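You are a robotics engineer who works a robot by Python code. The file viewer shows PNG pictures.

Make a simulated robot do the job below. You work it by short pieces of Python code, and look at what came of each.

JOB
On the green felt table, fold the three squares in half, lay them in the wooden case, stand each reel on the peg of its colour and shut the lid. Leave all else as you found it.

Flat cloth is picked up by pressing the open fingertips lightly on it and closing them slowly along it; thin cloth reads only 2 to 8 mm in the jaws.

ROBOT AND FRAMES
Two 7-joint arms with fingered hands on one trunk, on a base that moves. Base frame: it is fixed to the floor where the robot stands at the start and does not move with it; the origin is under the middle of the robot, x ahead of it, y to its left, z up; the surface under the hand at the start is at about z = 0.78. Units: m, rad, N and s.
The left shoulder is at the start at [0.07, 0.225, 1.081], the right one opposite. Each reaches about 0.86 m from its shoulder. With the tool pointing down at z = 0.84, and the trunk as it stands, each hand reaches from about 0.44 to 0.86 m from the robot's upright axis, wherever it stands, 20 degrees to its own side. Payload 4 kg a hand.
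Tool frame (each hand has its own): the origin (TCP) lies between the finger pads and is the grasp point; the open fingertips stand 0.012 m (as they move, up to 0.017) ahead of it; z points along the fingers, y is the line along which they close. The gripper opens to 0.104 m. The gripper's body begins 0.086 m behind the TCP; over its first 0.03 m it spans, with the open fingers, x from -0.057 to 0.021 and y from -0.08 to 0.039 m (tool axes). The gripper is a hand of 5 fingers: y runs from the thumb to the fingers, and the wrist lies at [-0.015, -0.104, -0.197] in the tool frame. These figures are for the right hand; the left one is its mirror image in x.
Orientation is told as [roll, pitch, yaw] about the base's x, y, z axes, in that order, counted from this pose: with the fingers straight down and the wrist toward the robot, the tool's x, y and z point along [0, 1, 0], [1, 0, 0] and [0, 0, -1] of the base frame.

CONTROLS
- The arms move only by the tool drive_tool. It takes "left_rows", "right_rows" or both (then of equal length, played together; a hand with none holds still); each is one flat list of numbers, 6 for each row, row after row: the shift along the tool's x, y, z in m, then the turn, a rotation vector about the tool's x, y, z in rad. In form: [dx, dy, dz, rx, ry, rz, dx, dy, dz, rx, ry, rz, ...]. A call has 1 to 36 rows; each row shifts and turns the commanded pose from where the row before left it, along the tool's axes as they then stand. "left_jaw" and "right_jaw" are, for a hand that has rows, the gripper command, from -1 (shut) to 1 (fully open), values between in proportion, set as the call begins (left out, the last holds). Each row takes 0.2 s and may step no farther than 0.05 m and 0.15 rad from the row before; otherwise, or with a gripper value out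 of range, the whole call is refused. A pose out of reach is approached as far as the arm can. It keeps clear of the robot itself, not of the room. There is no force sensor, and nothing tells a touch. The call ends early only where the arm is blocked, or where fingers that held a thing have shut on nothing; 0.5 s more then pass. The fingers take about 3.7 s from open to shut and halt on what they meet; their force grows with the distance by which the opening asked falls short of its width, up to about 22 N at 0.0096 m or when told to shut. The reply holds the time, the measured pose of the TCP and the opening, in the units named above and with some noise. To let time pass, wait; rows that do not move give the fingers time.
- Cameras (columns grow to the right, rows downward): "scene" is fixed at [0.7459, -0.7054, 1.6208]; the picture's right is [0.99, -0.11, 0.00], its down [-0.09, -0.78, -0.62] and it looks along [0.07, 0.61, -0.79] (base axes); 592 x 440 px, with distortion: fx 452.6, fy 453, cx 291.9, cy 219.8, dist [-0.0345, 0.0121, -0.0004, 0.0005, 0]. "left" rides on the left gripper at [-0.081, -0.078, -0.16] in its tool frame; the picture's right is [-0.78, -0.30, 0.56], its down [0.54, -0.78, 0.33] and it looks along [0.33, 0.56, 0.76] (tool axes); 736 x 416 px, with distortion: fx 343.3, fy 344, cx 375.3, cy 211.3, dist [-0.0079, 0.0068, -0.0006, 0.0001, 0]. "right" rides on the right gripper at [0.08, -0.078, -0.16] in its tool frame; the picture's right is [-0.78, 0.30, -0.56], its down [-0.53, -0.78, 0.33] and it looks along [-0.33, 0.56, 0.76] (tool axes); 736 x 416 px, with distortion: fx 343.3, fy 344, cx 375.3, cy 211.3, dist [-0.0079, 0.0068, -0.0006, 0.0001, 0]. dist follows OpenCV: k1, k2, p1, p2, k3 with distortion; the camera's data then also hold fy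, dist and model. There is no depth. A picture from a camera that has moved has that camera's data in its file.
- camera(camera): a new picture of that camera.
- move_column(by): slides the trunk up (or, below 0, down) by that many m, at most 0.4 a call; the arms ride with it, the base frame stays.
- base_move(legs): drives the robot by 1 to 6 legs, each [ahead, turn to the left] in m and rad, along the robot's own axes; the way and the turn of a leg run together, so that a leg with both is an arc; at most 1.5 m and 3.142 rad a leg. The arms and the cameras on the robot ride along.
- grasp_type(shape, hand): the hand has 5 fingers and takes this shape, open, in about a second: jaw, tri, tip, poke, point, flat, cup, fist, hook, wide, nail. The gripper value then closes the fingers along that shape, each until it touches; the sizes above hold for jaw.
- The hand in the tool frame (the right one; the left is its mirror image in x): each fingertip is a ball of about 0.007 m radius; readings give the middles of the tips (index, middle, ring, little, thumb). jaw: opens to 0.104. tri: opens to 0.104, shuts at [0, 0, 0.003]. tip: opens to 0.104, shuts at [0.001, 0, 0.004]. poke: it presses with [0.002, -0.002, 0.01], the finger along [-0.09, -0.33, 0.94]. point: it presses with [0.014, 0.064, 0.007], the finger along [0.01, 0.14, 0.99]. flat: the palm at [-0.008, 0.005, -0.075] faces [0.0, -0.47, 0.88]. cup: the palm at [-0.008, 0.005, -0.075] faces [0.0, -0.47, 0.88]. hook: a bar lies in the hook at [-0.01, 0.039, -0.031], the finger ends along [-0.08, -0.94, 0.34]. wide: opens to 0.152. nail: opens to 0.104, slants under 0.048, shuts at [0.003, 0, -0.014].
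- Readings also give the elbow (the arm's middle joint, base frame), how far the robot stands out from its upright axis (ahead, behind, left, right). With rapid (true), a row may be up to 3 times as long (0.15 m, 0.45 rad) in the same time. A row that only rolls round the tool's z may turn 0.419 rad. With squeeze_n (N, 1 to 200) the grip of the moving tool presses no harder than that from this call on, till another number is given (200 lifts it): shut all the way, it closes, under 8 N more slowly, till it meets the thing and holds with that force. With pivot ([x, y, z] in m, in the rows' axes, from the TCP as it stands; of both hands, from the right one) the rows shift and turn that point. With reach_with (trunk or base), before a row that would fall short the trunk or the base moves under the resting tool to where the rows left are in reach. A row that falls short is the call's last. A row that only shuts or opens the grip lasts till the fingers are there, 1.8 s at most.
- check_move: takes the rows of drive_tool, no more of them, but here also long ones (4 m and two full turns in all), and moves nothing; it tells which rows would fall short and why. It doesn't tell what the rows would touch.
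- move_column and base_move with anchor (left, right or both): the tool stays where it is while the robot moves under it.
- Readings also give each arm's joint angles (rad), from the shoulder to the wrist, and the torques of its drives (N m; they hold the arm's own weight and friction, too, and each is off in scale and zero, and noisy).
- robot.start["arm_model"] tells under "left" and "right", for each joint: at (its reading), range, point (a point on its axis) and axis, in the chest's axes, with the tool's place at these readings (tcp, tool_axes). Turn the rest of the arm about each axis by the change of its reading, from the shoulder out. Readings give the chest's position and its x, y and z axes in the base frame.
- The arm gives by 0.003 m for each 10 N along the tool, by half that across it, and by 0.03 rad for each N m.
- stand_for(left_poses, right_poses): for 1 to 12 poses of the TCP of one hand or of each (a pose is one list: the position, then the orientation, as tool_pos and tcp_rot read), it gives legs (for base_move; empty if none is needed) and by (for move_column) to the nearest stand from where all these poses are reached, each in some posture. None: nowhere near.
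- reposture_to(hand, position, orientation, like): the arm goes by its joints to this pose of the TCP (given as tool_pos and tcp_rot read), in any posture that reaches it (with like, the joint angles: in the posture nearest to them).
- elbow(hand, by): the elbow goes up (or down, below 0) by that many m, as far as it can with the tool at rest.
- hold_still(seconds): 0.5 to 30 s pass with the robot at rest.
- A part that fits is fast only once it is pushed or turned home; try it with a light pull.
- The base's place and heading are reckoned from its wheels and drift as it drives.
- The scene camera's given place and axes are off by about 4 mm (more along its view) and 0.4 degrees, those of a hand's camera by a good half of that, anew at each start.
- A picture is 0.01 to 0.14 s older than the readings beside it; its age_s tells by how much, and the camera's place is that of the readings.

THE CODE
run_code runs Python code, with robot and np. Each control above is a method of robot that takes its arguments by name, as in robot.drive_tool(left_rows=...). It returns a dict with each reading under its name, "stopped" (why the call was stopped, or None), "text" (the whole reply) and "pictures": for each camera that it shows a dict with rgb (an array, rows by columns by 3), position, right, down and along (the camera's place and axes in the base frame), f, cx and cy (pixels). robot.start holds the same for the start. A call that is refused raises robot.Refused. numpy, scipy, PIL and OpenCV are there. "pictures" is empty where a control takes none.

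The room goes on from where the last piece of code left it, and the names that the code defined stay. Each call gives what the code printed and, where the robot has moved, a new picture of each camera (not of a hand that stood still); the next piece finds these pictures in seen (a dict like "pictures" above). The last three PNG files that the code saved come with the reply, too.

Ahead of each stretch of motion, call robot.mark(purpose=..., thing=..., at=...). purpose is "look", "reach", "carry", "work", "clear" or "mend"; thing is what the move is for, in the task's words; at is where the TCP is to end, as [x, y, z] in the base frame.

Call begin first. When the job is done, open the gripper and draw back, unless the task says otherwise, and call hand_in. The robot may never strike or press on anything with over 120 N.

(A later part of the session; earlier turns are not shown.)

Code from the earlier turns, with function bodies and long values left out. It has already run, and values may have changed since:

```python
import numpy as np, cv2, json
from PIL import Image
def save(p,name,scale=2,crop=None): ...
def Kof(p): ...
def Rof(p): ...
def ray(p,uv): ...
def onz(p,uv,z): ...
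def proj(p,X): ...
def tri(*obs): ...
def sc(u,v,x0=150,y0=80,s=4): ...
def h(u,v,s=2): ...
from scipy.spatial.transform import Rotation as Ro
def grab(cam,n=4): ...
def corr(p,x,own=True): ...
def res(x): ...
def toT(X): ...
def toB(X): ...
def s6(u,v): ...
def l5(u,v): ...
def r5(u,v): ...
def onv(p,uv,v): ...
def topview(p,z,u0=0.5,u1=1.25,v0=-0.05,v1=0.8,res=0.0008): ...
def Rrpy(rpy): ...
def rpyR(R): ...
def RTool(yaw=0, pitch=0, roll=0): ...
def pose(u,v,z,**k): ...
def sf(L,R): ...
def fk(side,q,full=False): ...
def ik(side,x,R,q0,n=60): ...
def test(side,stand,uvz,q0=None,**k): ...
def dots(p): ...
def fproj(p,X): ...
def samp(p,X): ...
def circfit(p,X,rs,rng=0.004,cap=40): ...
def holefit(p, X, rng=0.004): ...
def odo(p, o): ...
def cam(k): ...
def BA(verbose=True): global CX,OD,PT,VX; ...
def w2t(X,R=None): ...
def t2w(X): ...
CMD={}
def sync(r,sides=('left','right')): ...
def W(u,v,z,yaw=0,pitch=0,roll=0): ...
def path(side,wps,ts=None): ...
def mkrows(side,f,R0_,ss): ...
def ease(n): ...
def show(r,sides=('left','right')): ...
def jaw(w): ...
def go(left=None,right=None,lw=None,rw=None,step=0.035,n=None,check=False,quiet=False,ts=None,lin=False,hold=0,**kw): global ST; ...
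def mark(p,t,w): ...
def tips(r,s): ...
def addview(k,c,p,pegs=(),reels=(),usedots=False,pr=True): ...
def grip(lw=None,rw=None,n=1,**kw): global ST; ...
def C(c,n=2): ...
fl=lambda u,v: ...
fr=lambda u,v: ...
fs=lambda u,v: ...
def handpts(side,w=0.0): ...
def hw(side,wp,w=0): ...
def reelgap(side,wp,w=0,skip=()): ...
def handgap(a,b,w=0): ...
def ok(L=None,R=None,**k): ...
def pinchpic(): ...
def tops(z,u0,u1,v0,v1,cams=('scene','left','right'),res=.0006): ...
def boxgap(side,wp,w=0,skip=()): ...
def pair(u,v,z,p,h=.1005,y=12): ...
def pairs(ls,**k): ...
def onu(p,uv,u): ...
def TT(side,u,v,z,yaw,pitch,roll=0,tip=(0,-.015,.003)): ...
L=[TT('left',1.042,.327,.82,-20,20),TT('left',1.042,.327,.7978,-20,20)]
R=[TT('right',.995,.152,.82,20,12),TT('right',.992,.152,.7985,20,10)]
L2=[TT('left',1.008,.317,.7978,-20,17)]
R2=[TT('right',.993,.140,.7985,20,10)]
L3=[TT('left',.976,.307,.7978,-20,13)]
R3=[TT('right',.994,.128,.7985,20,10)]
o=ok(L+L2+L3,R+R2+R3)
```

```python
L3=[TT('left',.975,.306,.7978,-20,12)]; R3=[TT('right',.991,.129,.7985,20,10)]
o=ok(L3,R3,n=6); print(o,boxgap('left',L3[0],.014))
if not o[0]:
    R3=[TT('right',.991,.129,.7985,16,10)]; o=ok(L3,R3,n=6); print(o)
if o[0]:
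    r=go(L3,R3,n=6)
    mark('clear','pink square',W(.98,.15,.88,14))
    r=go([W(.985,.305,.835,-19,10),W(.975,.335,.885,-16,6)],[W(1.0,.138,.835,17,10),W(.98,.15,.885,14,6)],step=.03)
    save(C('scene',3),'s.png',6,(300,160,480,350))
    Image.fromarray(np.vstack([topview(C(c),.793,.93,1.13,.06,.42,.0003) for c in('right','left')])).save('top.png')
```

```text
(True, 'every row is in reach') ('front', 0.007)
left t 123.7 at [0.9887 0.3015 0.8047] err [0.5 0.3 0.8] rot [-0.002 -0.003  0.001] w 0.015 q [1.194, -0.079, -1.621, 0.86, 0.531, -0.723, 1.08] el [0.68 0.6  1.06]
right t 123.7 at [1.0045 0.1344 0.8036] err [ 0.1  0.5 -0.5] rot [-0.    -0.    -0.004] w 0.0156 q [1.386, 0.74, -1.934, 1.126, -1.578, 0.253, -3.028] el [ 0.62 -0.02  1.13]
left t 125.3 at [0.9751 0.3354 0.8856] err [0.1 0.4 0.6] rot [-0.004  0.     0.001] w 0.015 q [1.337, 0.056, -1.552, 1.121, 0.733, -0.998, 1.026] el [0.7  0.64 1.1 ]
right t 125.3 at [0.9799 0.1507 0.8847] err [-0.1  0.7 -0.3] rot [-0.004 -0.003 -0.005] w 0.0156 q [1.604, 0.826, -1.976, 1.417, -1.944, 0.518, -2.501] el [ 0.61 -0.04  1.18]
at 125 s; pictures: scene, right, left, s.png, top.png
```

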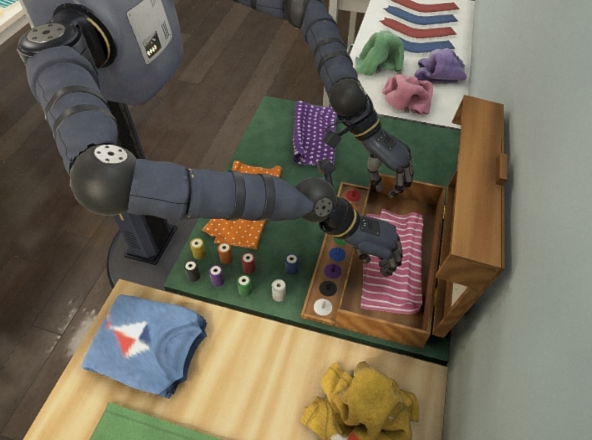

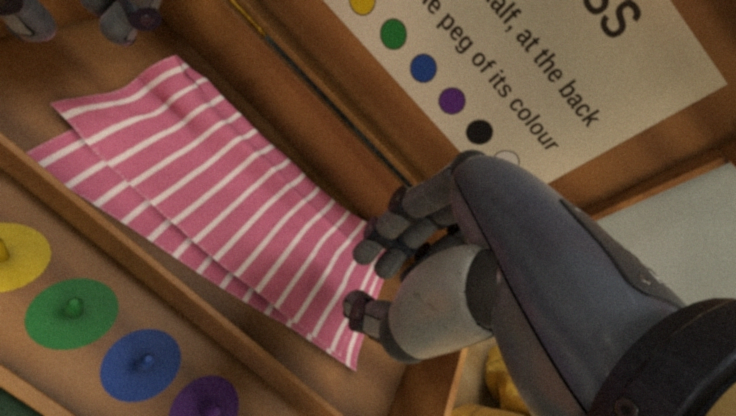

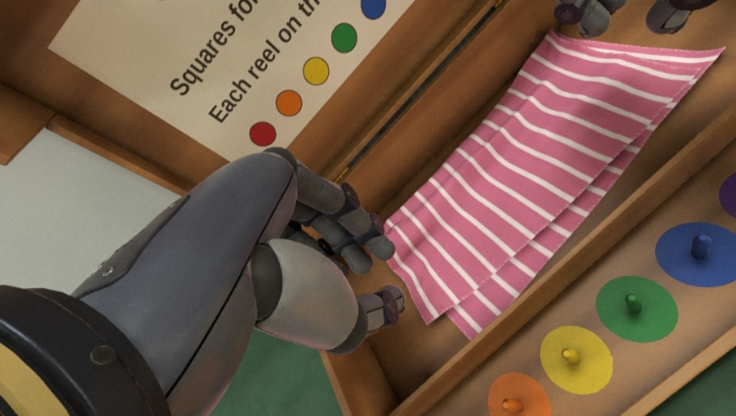

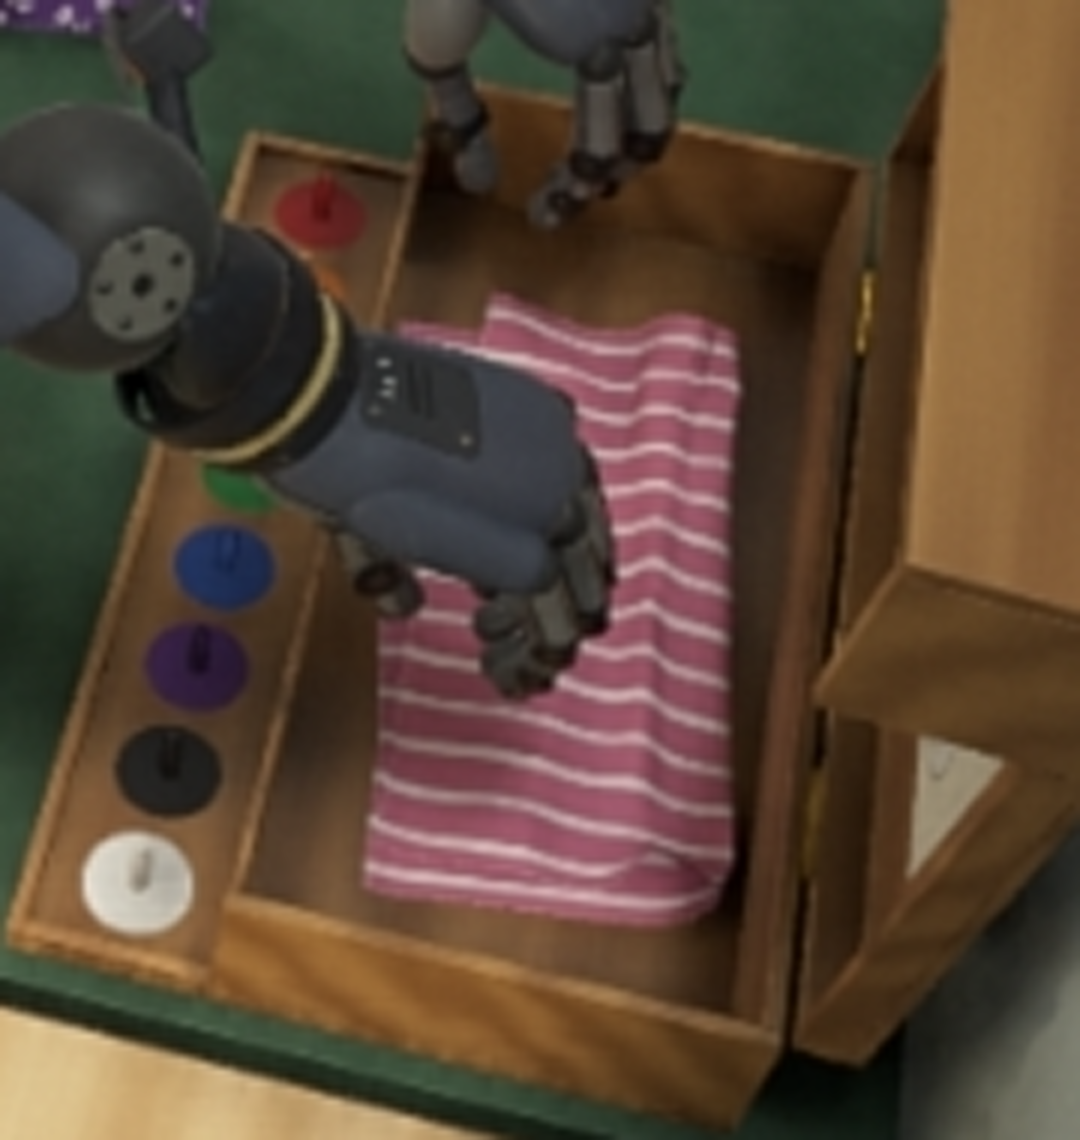

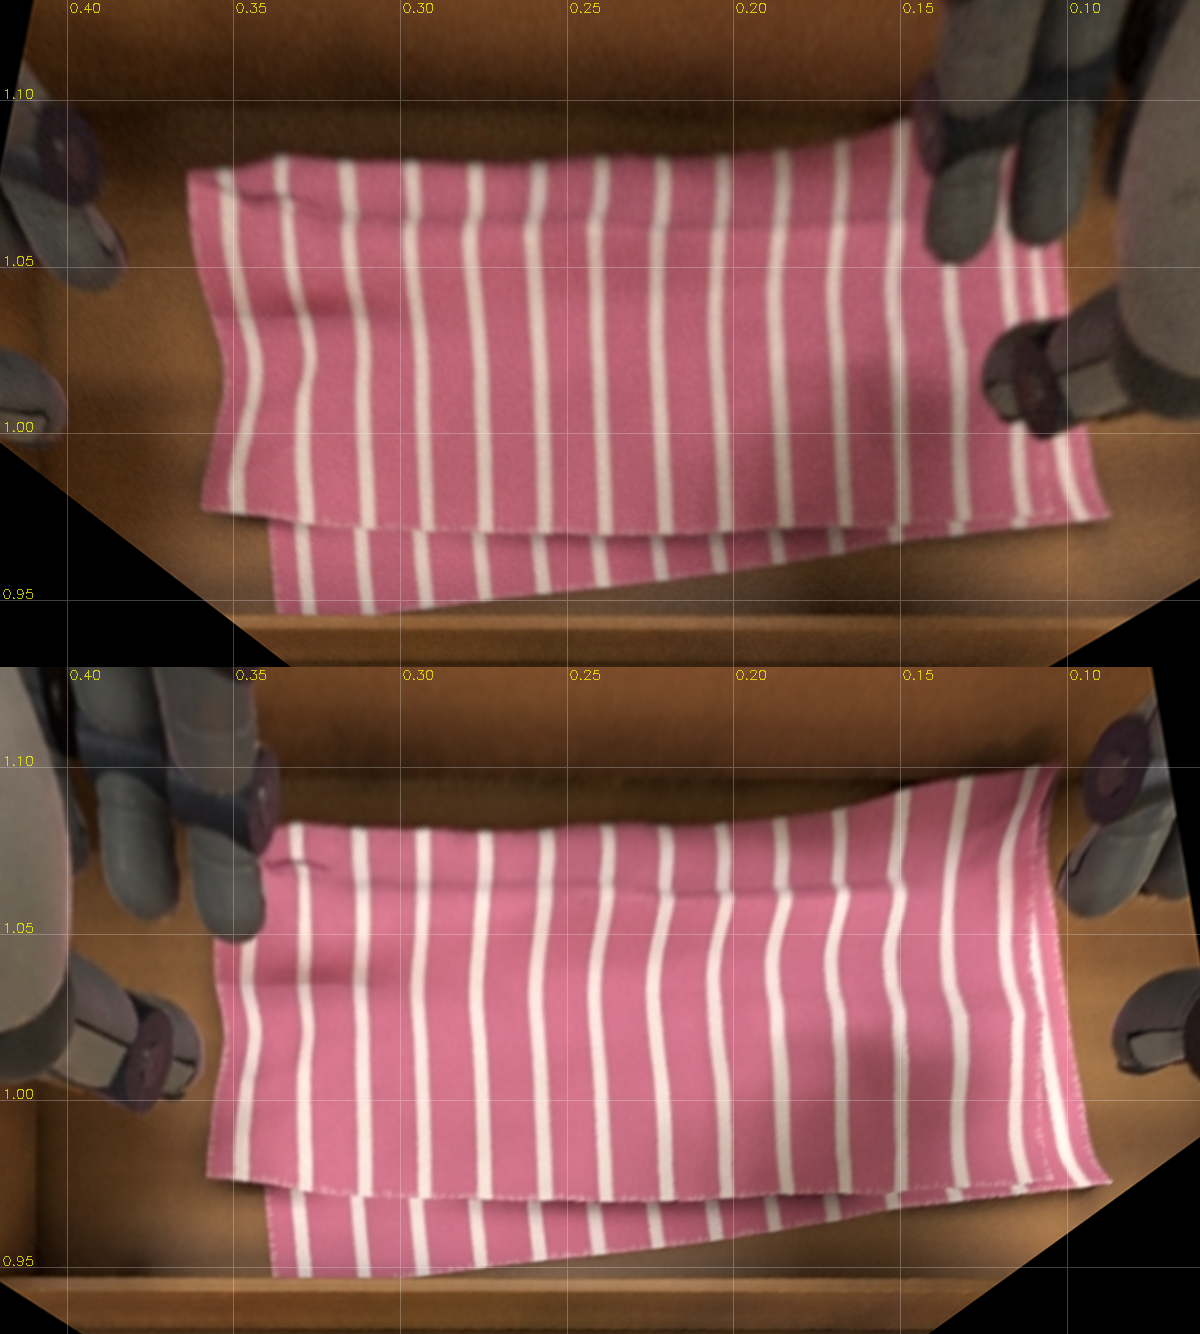

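```python
L=[TT('left',1.006,.338,.82,-16,12),TT('left',1.008,.337,.7982,-16,12)]; L2=[TT('left',.978,.318,.7982,-16,10)]
o=ok(L+L2); print(o,boxgap('left',L2[0],.014),handgap(L2[0],CMD['right']))
if o[0]:
    mark('mend','pink square',L2[0])
    r=go(L,step=.025); r=go(L2,n=6)
    save(C('right',3),'r.png',4,(0,0,380,300))
    Image.fromarray(np.vstack([topview(C(c),.793,.93,1.13,.06,.42,.0003) for c in('right','left')])).save('top.png')
```

```text
(True, 'every row is in reach') ('front', 0.011) 0.051
left t 126.7 at [1.0215 0.3334 0.805 ] err [-0.   0.3  0.7] rot [0.001 0.001 0.004] w 0.015 q [1.194, -0.086, -1.573, 0.731, 0.571, -0.688, 1.011] el [0.68 0.59 1.06]
left t 128.4 at [0.9921 0.3147 0.8045] err [0.4 0.6 0.7] rot [-0.002  0.001  0.003] w 0.015 q [1.201, -0.079, -1.607, 0.843, 0.562, -0.782, 1.089] el [0.68 0.6  1.06]
at 128 s; pictures: scene, left, r.png, top.png
```

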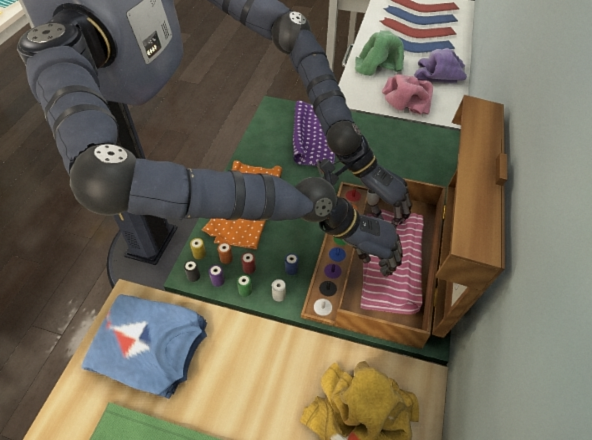

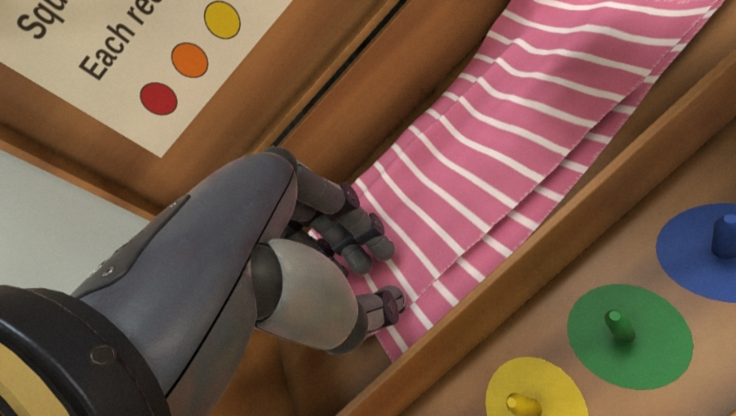

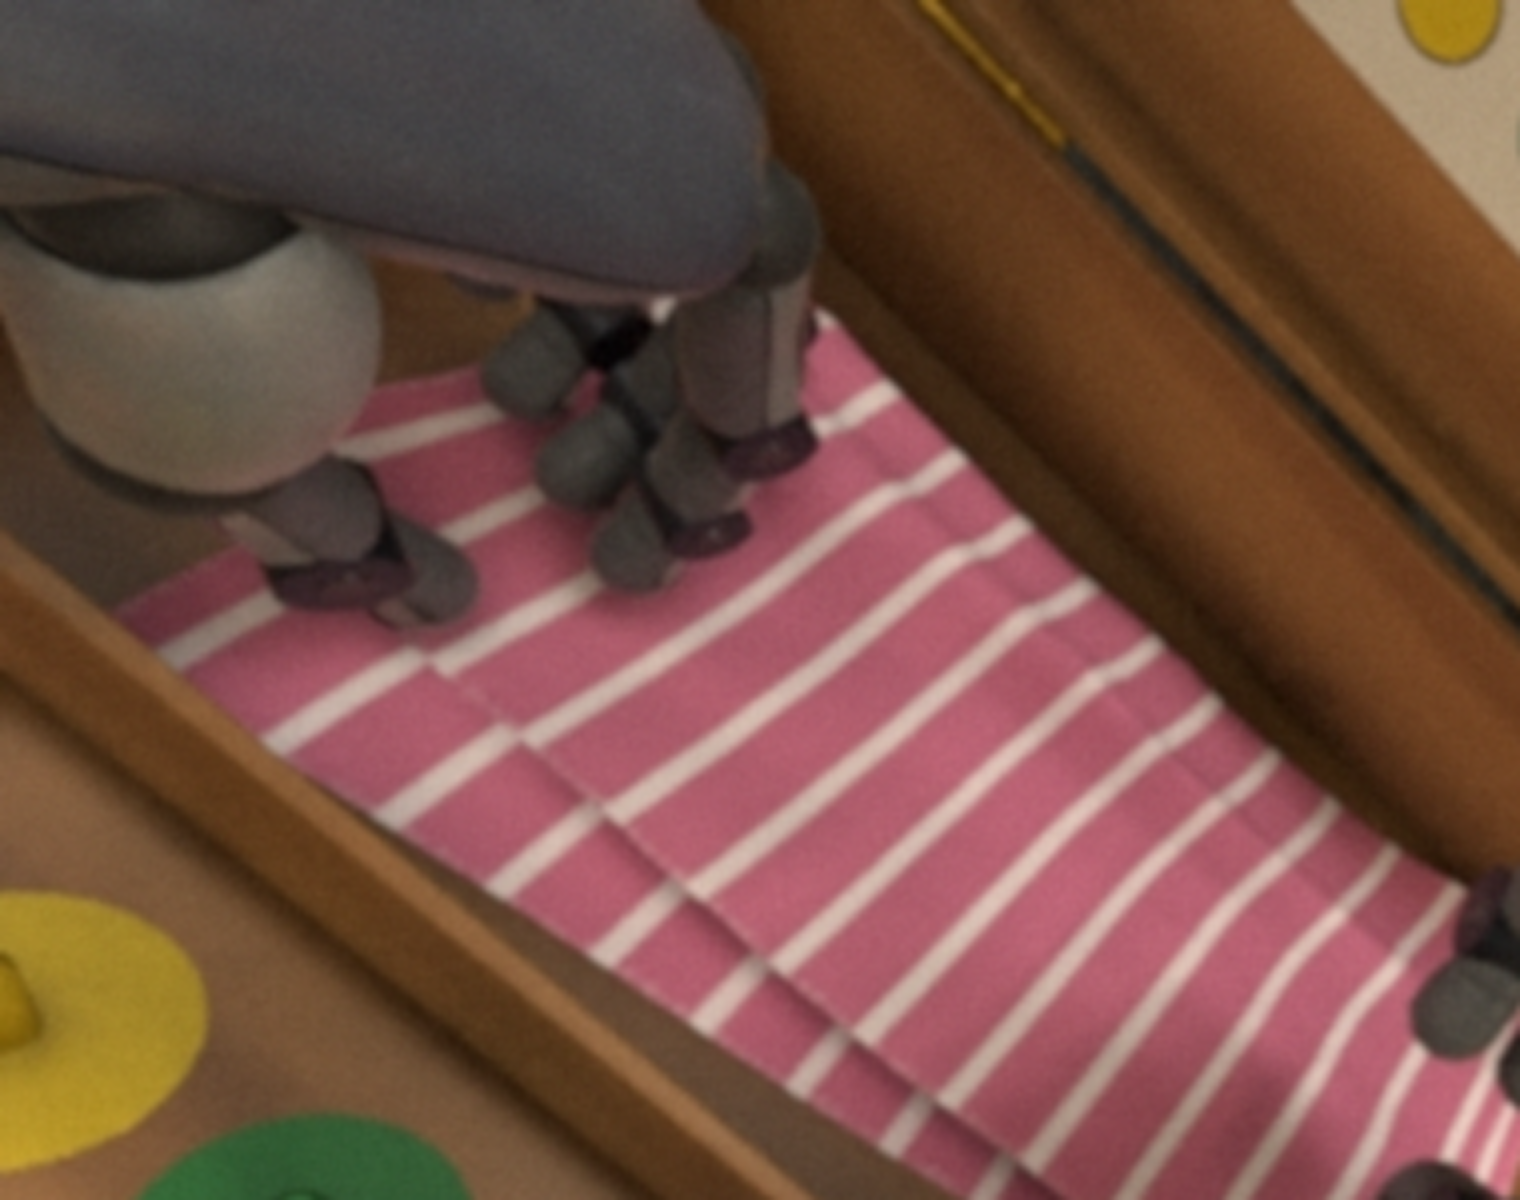

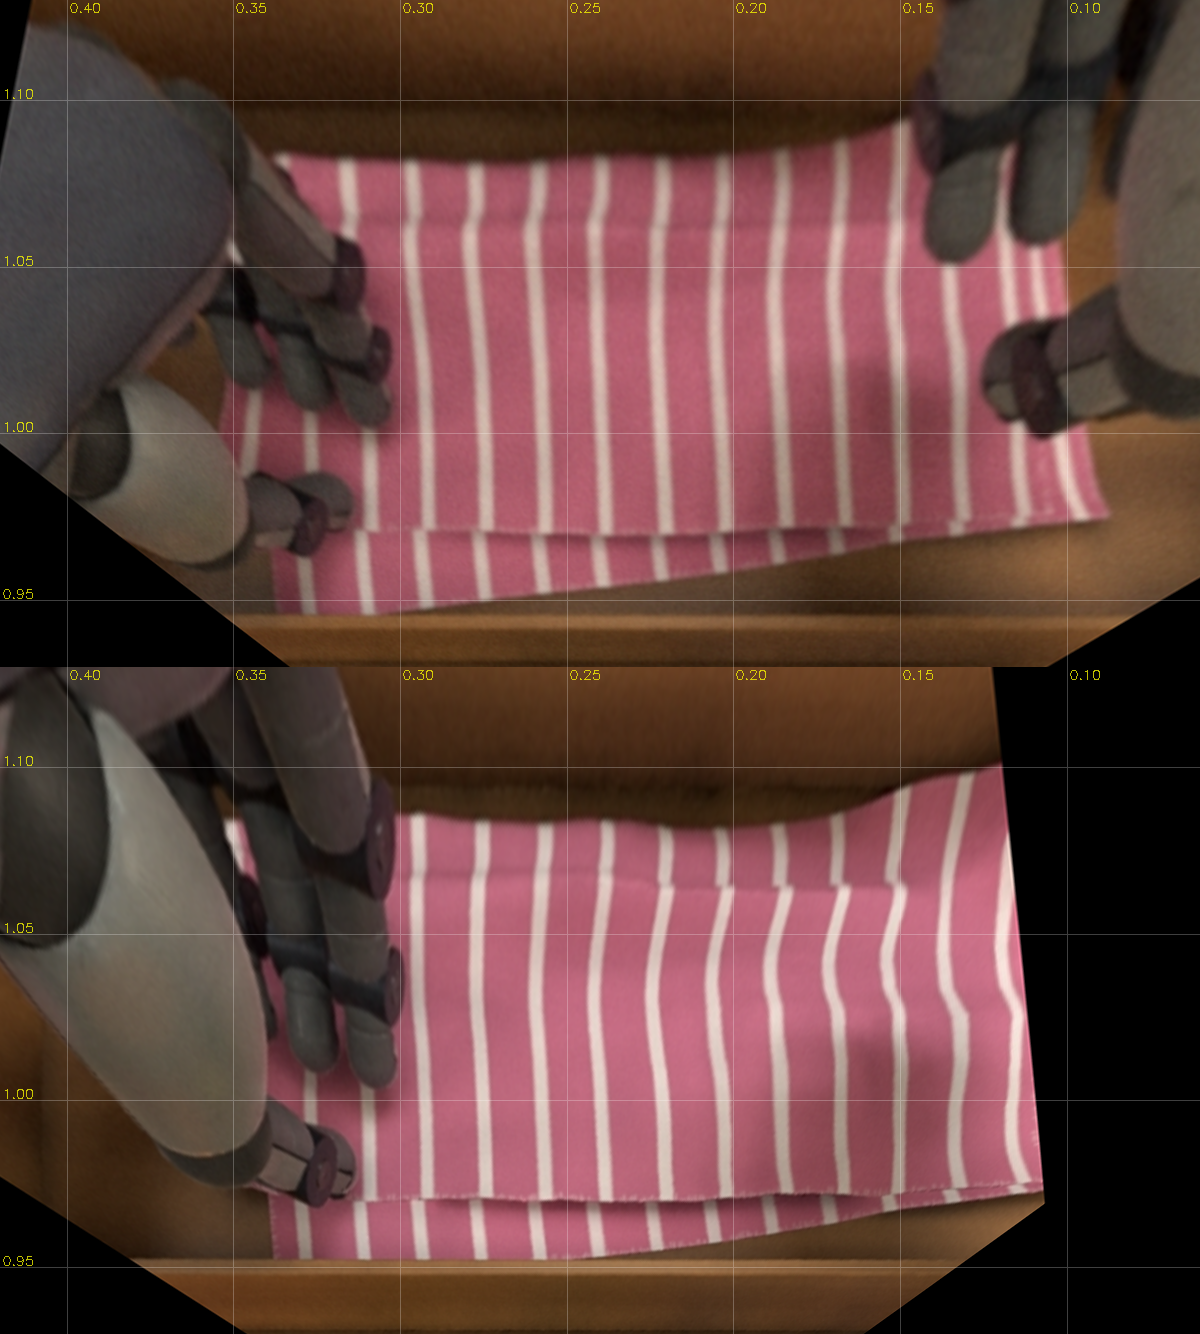

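```python
L=[TT('left',.995,.329,.806,-16,11),TT('left',1.008,.337,.803,-16,12),TT('left',1.008,.337,.797,-16,12)]; L2=[TT('left',.978,.319,.797,-16,10)]
r=go(L,n=5); r=go(L2,n=6)
Image.fromarray(np.vstack([topview(C(c),.793,.93,1.13,.06,.42,.0003) for c in('right','left')])).save('top.png')
```

```text
left t 129.7 at [1.0223 0.3337 0.804 ] err [0.8 0.6 0.9] rot [ 0.002 -0.004  0.002] w 0.015 q [1.199, -0.089, -1.59, 0.724, 0.576, -0.679, 1.018] el [0.68 0.59 1.06]
left t 131.3 at [0.992  0.3156 0.8032] err [0.3 0.5 0.6] rot [ 0.    -0.005  0.001] w 0.015 q [1.187, -0.077, -1.587, 0.846, 0.539, -0.787, 1.079] el [0.68 0.6  1.06]
at 131 s; pictures: scene, top.png
```

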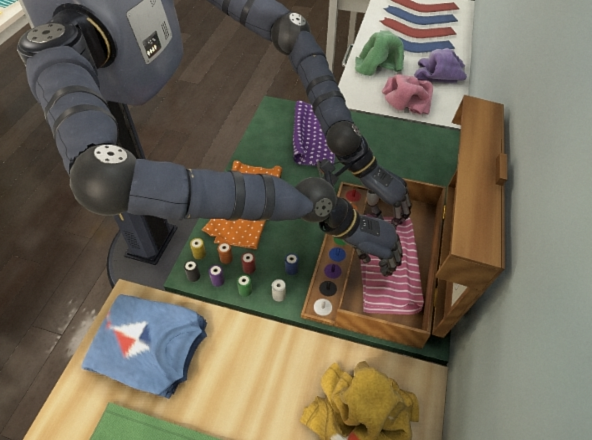

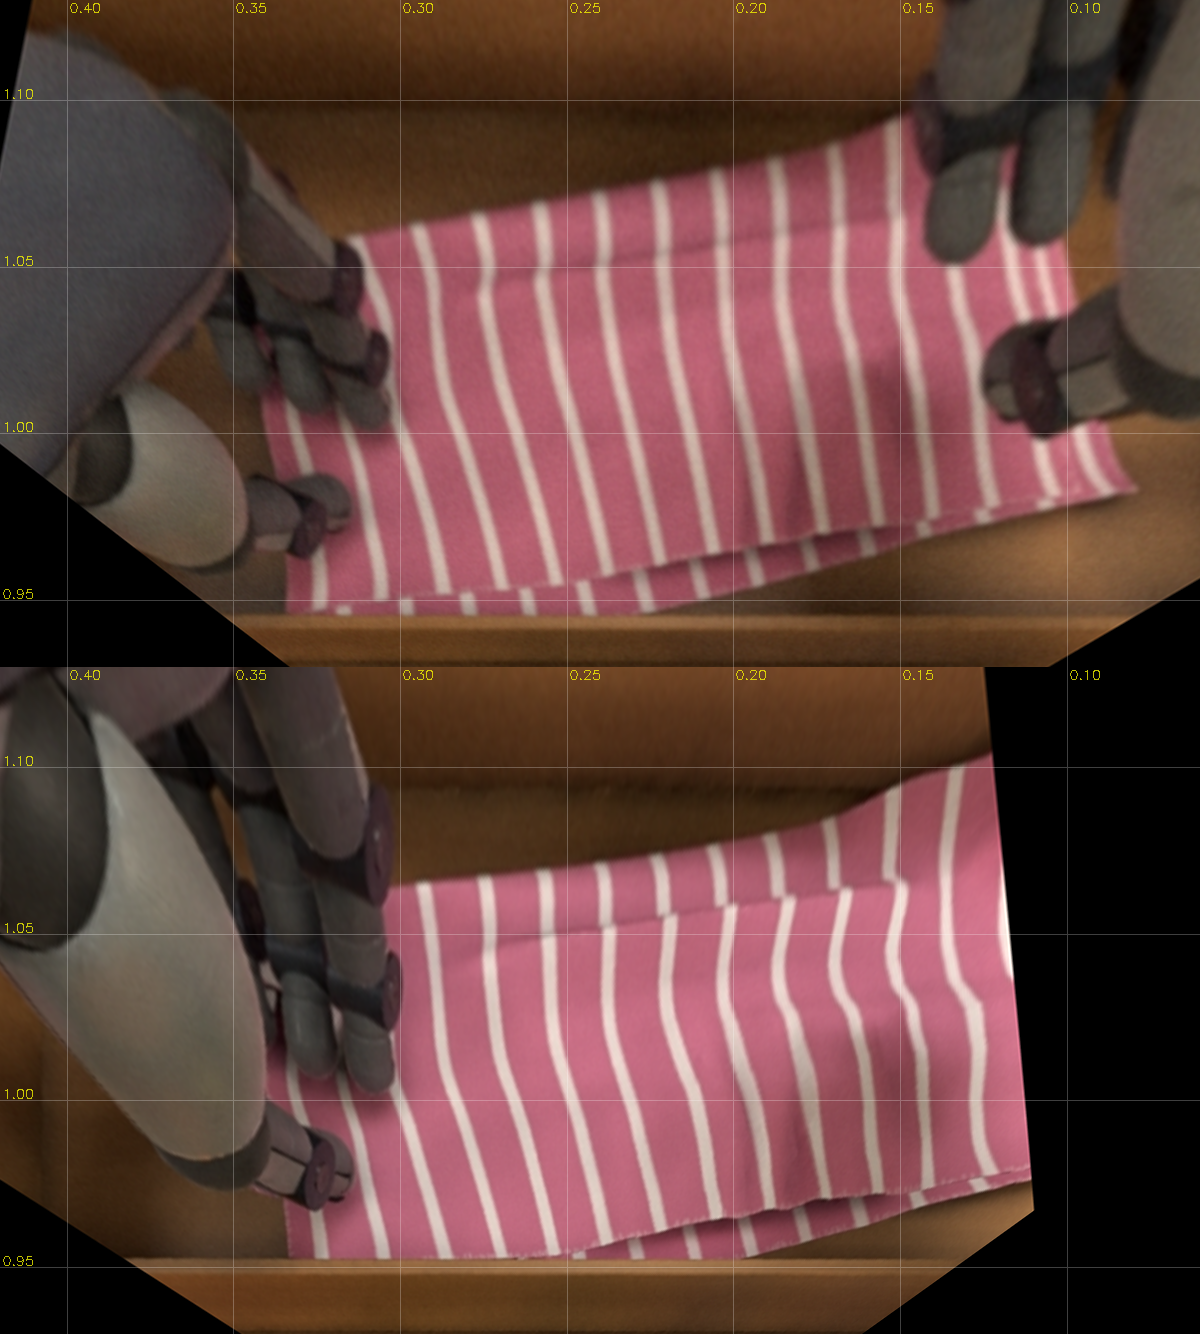

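```python
L=[W(.99,.32,.84,-16,10),W(.93,.42,.895,-12,6),W(.76,.63,.885,-2,2),W(.683,.688,.835,1,0)]; R=[W(.965,.155,.89,14,6),W(.93,.21,.90,16,6),W(.80,.42,.89,22,2),W(.738,.495,.838,24,0)]
L2=[W(.683,.688,.791,1,0)]; R2=[W(.738,.495,.791,24,0)]
o=ok(L+L2,R+R2,ts=[0,.05,.18,.45,.56,.6]); print(o,[handgap(a,b) for a,b in zip(L,R)])
if o[0]:
    mark('reach','purple square',R2[0])
    r=go(L,R,lw=.035,rw=.04,ts=[0,.05,.18,.45,.56])
    tops(.786,.6,.9,.42,.76)
    save(C('scene',3),'s.png',7,(250,70,380,200))
```

```text
(True, 'every row is in reach') [np.float64(0.029), np.float64(0.045), np.float64(0.036), np.float64(0.02)]
left t 135.1 at [0.683  0.6881 0.8352] err [-0.   0.1  0.2] rot [-0.004 -0.001  0.002] w 0.0343 q [1.04, 1.349, -1.682, 2.452, 0.314, -1.131, 1.482] el [0.46 0.96 1.13]
right t 135.1 at [0.7397 0.4968 0.836 ] err [ 1.7  1.8 -2. ] rot [-0.005 -0.004 -0.009] w 0.0403 q [1.403, 0.22, -1.89, 1.943, -2.538, 1.241, -1.573] el [0.69 0.14 1.12]
at 135 s; pictures: scene, right, left, top.png, s.png
```

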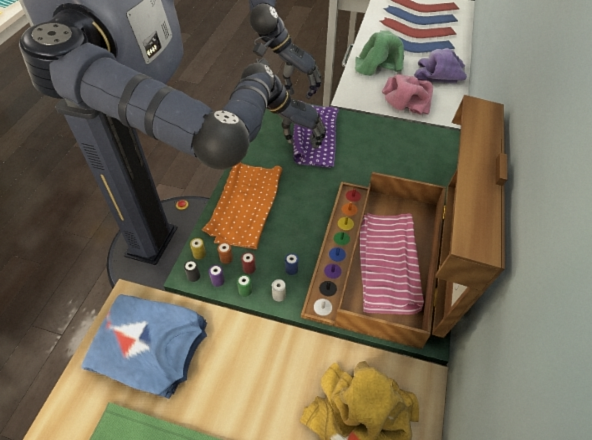

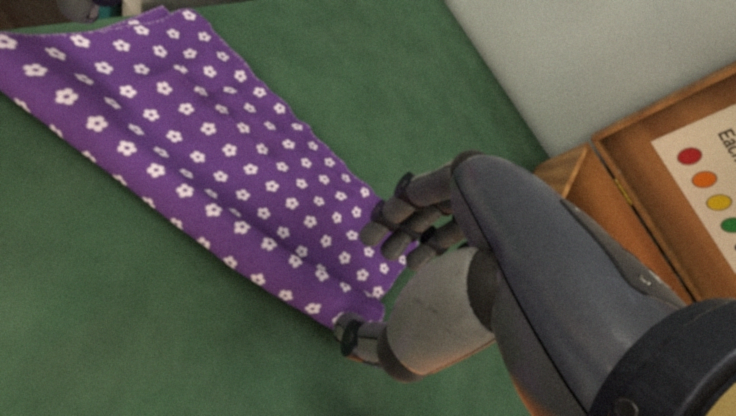

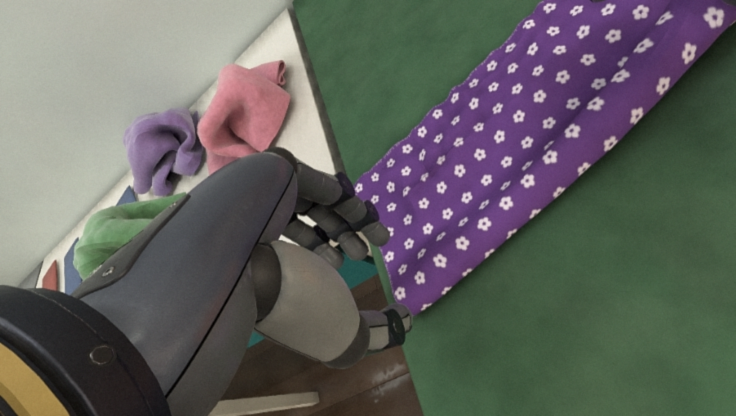

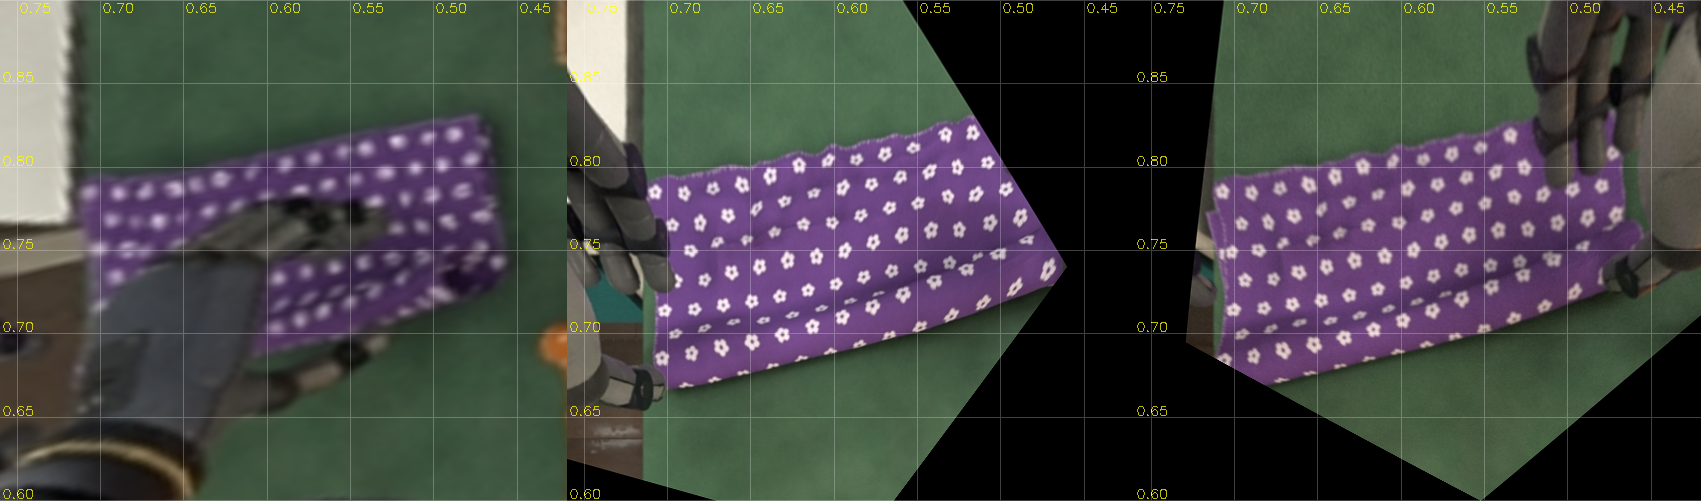

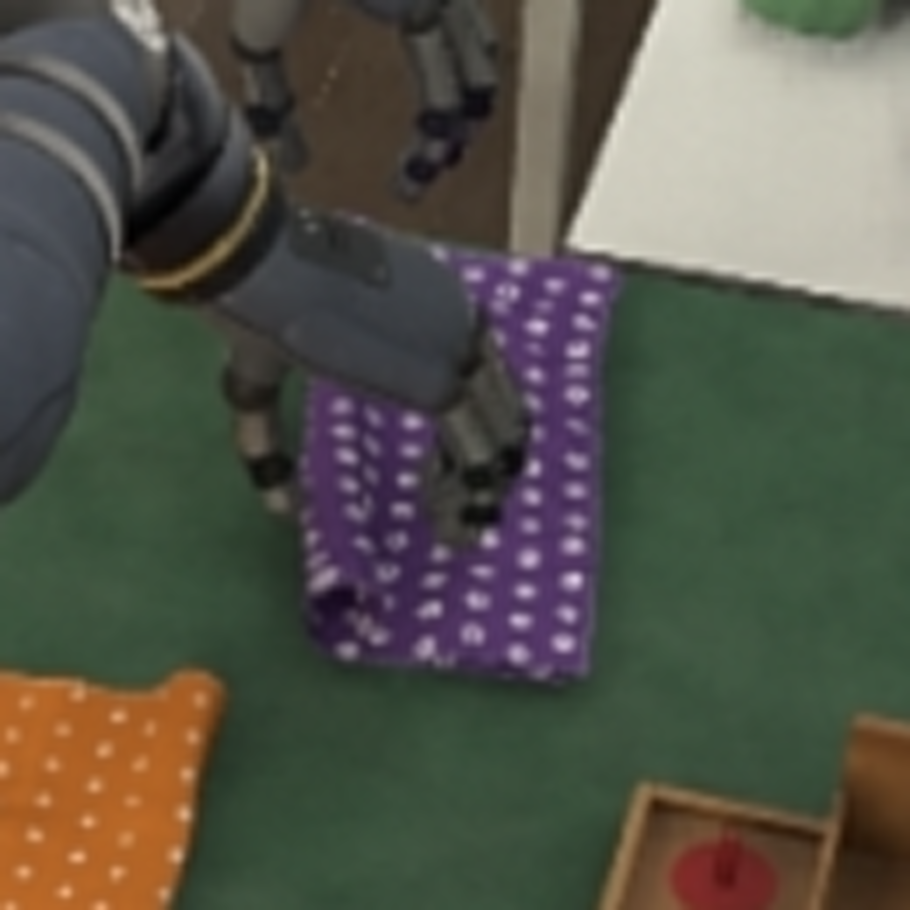

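```python
r=go([W(.680,.686,.7922,1,0)],[W(.735,.496,.7925,24,0)],lw=.034,rw=.038,n=4)
for s in('left','right'): print(tips(r,s))
pinchpic()
```

```text
left t 136.4 at [0.68   0.6859 0.7928] err [ 0.  -0.1  0.6] rot [-0.004 -0.001  0.002] w 0.0338 q [0.939, 1.288, -1.717, 2.367, 0.169, -1.094, 1.559] el [0.47 0.96 1.11]
right t 136.4 at [0.7368 0.4979 0.7923] err [ 1.8  1.9 -0.2] rot [-0.005 -0.005 -0.007] w 0.0386 q [1.323, 0.201, -1.948, 1.874, -2.641, 1.196, -1.541] el [0.69 0.14 1.09]
[[0.7043 0.6799 0.7883]
 [0.7036 0.6972 0.7893]
 [0.7031 0.7139 0.7933]
 [0.7061 0.7282 0.8053]
 [0.6548 0.6852 0.79  ]]
[[0.7575 0.5138 0.7887]
 [0.7653 0.4983 0.7893]
 [0.773  0.483  0.7916]
 [0.7806 0.4701 0.8043]
 [0.7124 0.4869 0.7894]]
at 136 s; pictures: scene, right, left, p.png
```

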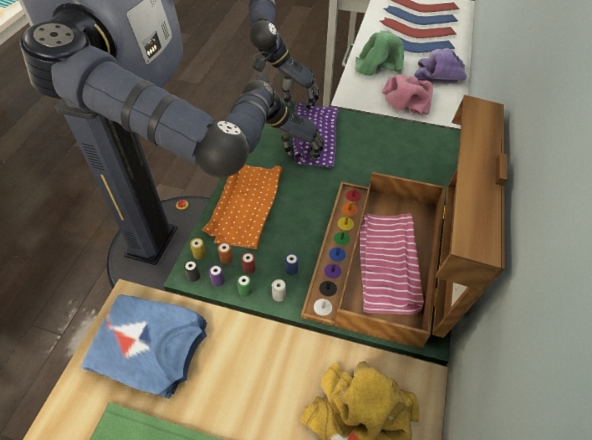

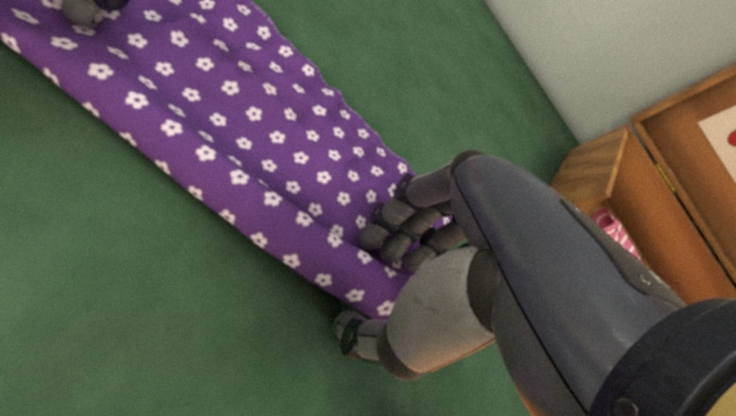

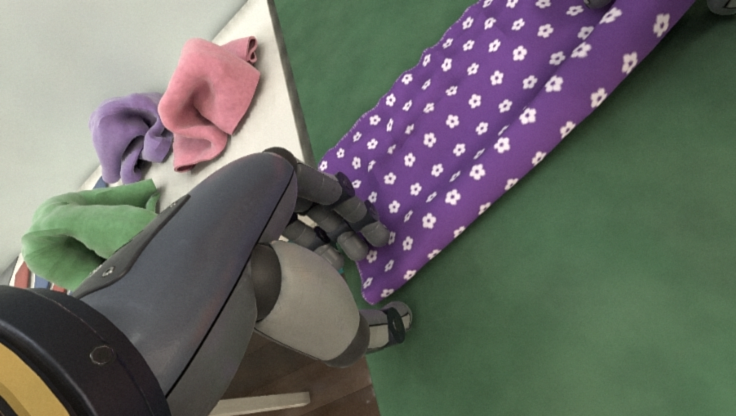

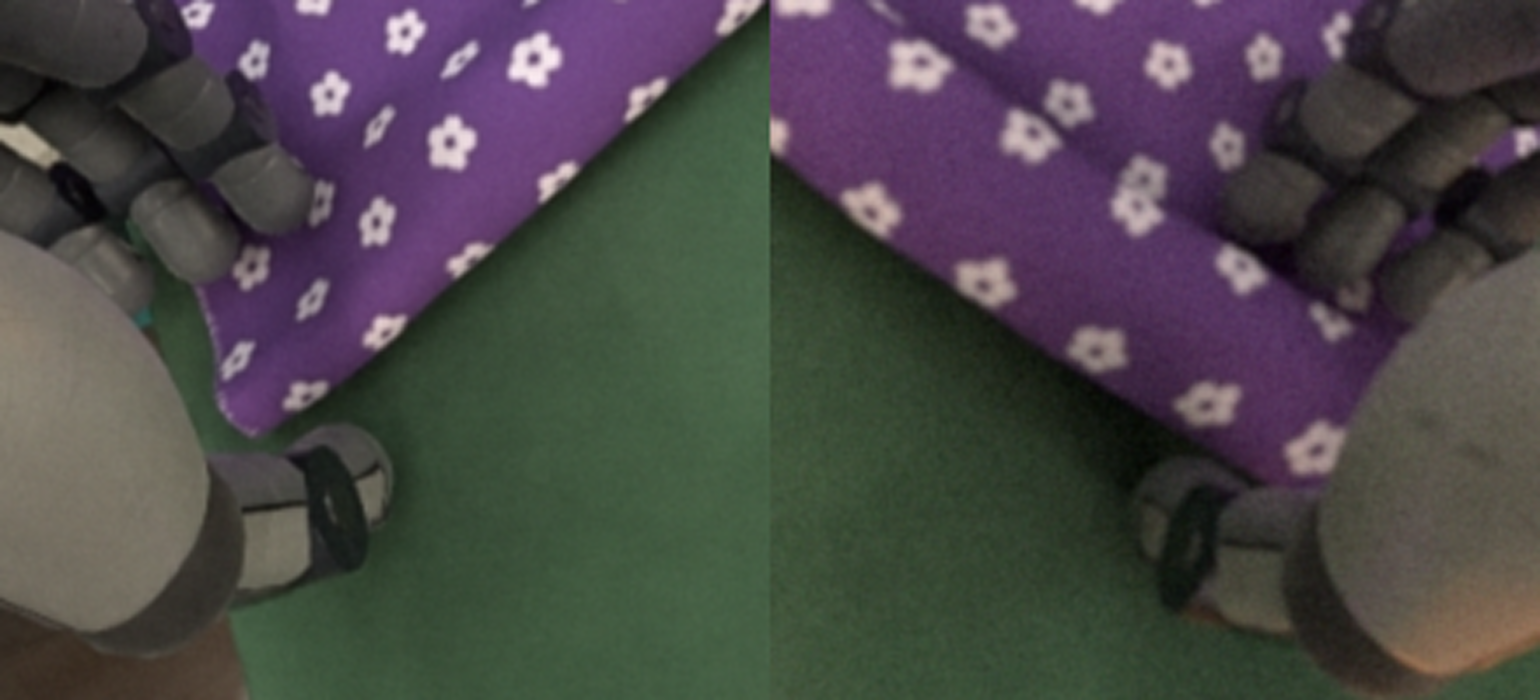

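```python
CMD['right']=(CMD['right'][0]+toB([.0018,.0019,-.002]),Ro.from_rotvec([-.004,-.004,-.008]).as_matrix()@CMD['right'][1])
r=go([W(.684,.686,.792,1,0)],[W(.748,.503,.7918,24,0)],lw=0,rw=0,n=7,lin=True,hold=3,squeeze_n=10)
for s in('left','right'): print(np.array(r[s+'_fingertips']))
pinchpic()
```

```text
left t 138.9 at [0.6838 0.6856 0.7931] err [-0.2 -0.4  1.1] rot [-0.005 -0.     0.002] w 0.0 q [0.944, 1.283, -1.712, 2.358, 0.183, -1.087, 1.552] el [0.47 0.96 1.11]
right t 138.9 at [0.7481 0.5023 0.7939] err [ 0.1 -0.7  2.1] rot [-0.003  0.002  0.001] w 0.0 q [1.333, 0.19, -1.939, 1.831, -2.604, 1.161, -1.578] el [0.69 0.15 1.1 ]
[[-0.006   0.0006  0.0039]
 [ 0.0112  0.0023  0.0035]
 [ 0.0281 -0.0006 -0.0002]
 [ 0.0432  0.0018 -0.012 ]
 [ 0.0021 -0.0071  0.0029]]
[[ 0.0076  0.0035  0.004 ]
 [-0.0108  0.0029  0.0044]
 [-0.0283 -0.0001 -0.0001]
 [-0.0437  0.0009 -0.012 ]
 [-0.0003 -0.0098  0.0051]]
at 139 s; pictures: scene, right, left, p.png
```

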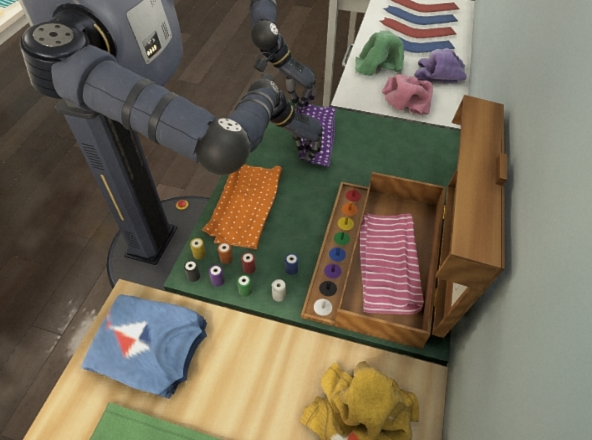

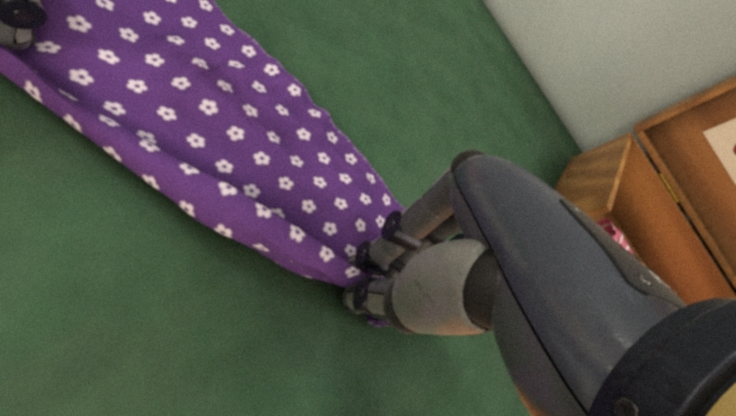

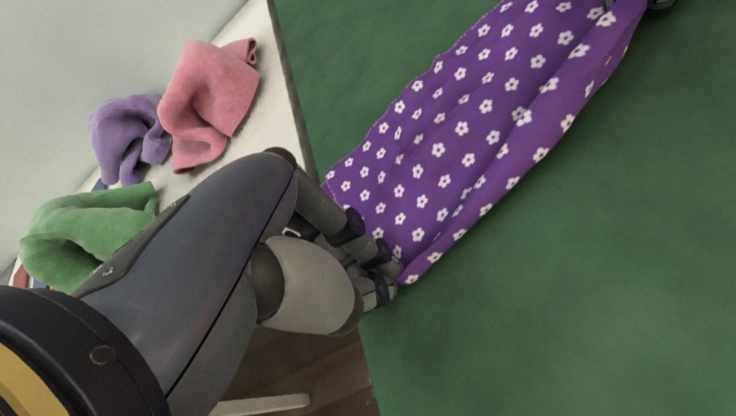

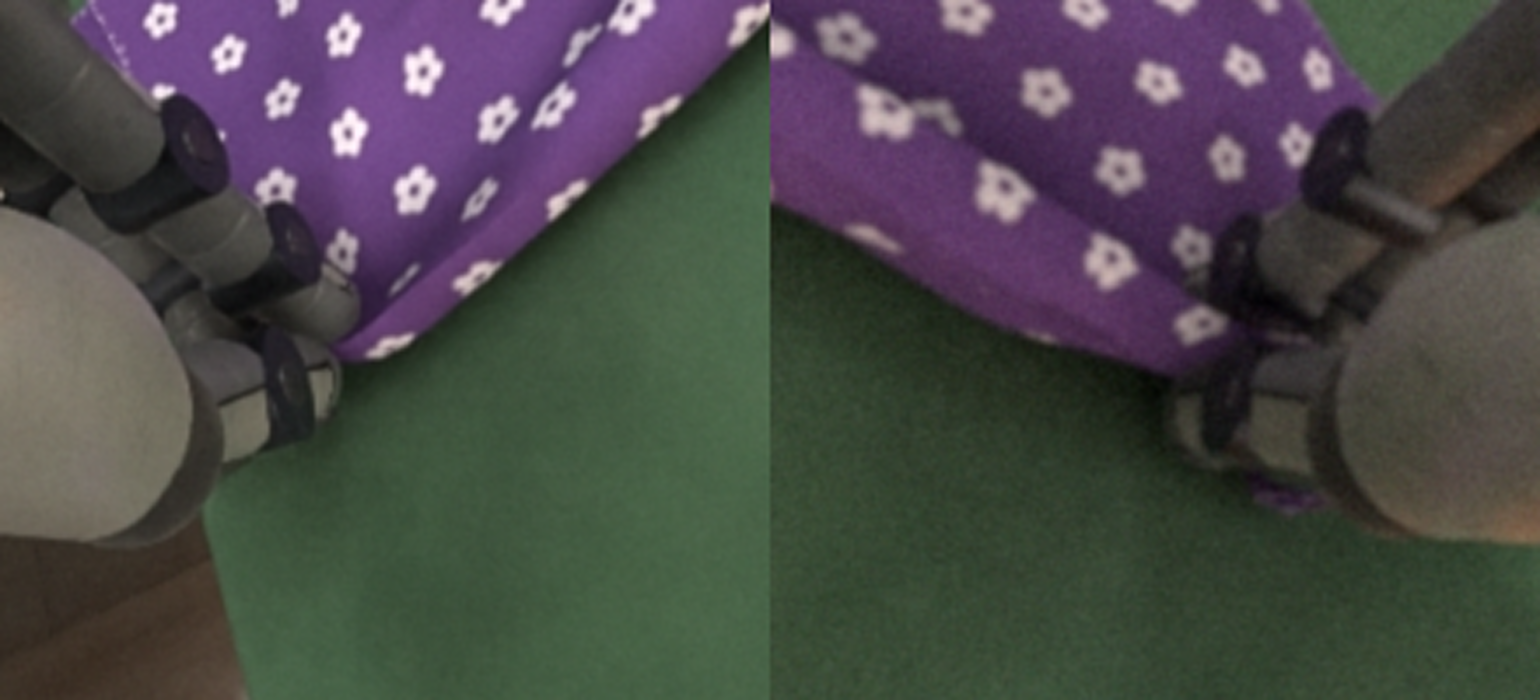

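```python
mark('carry','purple square',W(.98,.13,.83,12))
r=go([W(.688,.686,.81,1,1),W(.705,.688,.845,0,4)],[W(.752,.502,.81,24,1),W(.765,.502,.845,23,4)],step=.016)
save(C('scene',3),'s.png',7,(250,70,380,200))
```

```text
left t 140.6 at [0.7056 0.6886 0.8454] err [0.6 0.6 0.4] rot [ 0.001 -0.003  0.001] w 0.0 q [1.068, 1.34, -1.684, 2.428, 0.269, -1.107, 1.48] el [0.47 0.96 1.13]
right t 140.6 at [0.7652 0.5021 0.8458] err [0.2 0.1 0.8] rot [0.003 0.004 0.002] w 0.0 q [1.414, 0.225, -1.885, 1.904, -2.585, 1.204, -1.567] el [0.69 0.14 1.12]
at 141 s; pictures: scene, right, left, s.png
```

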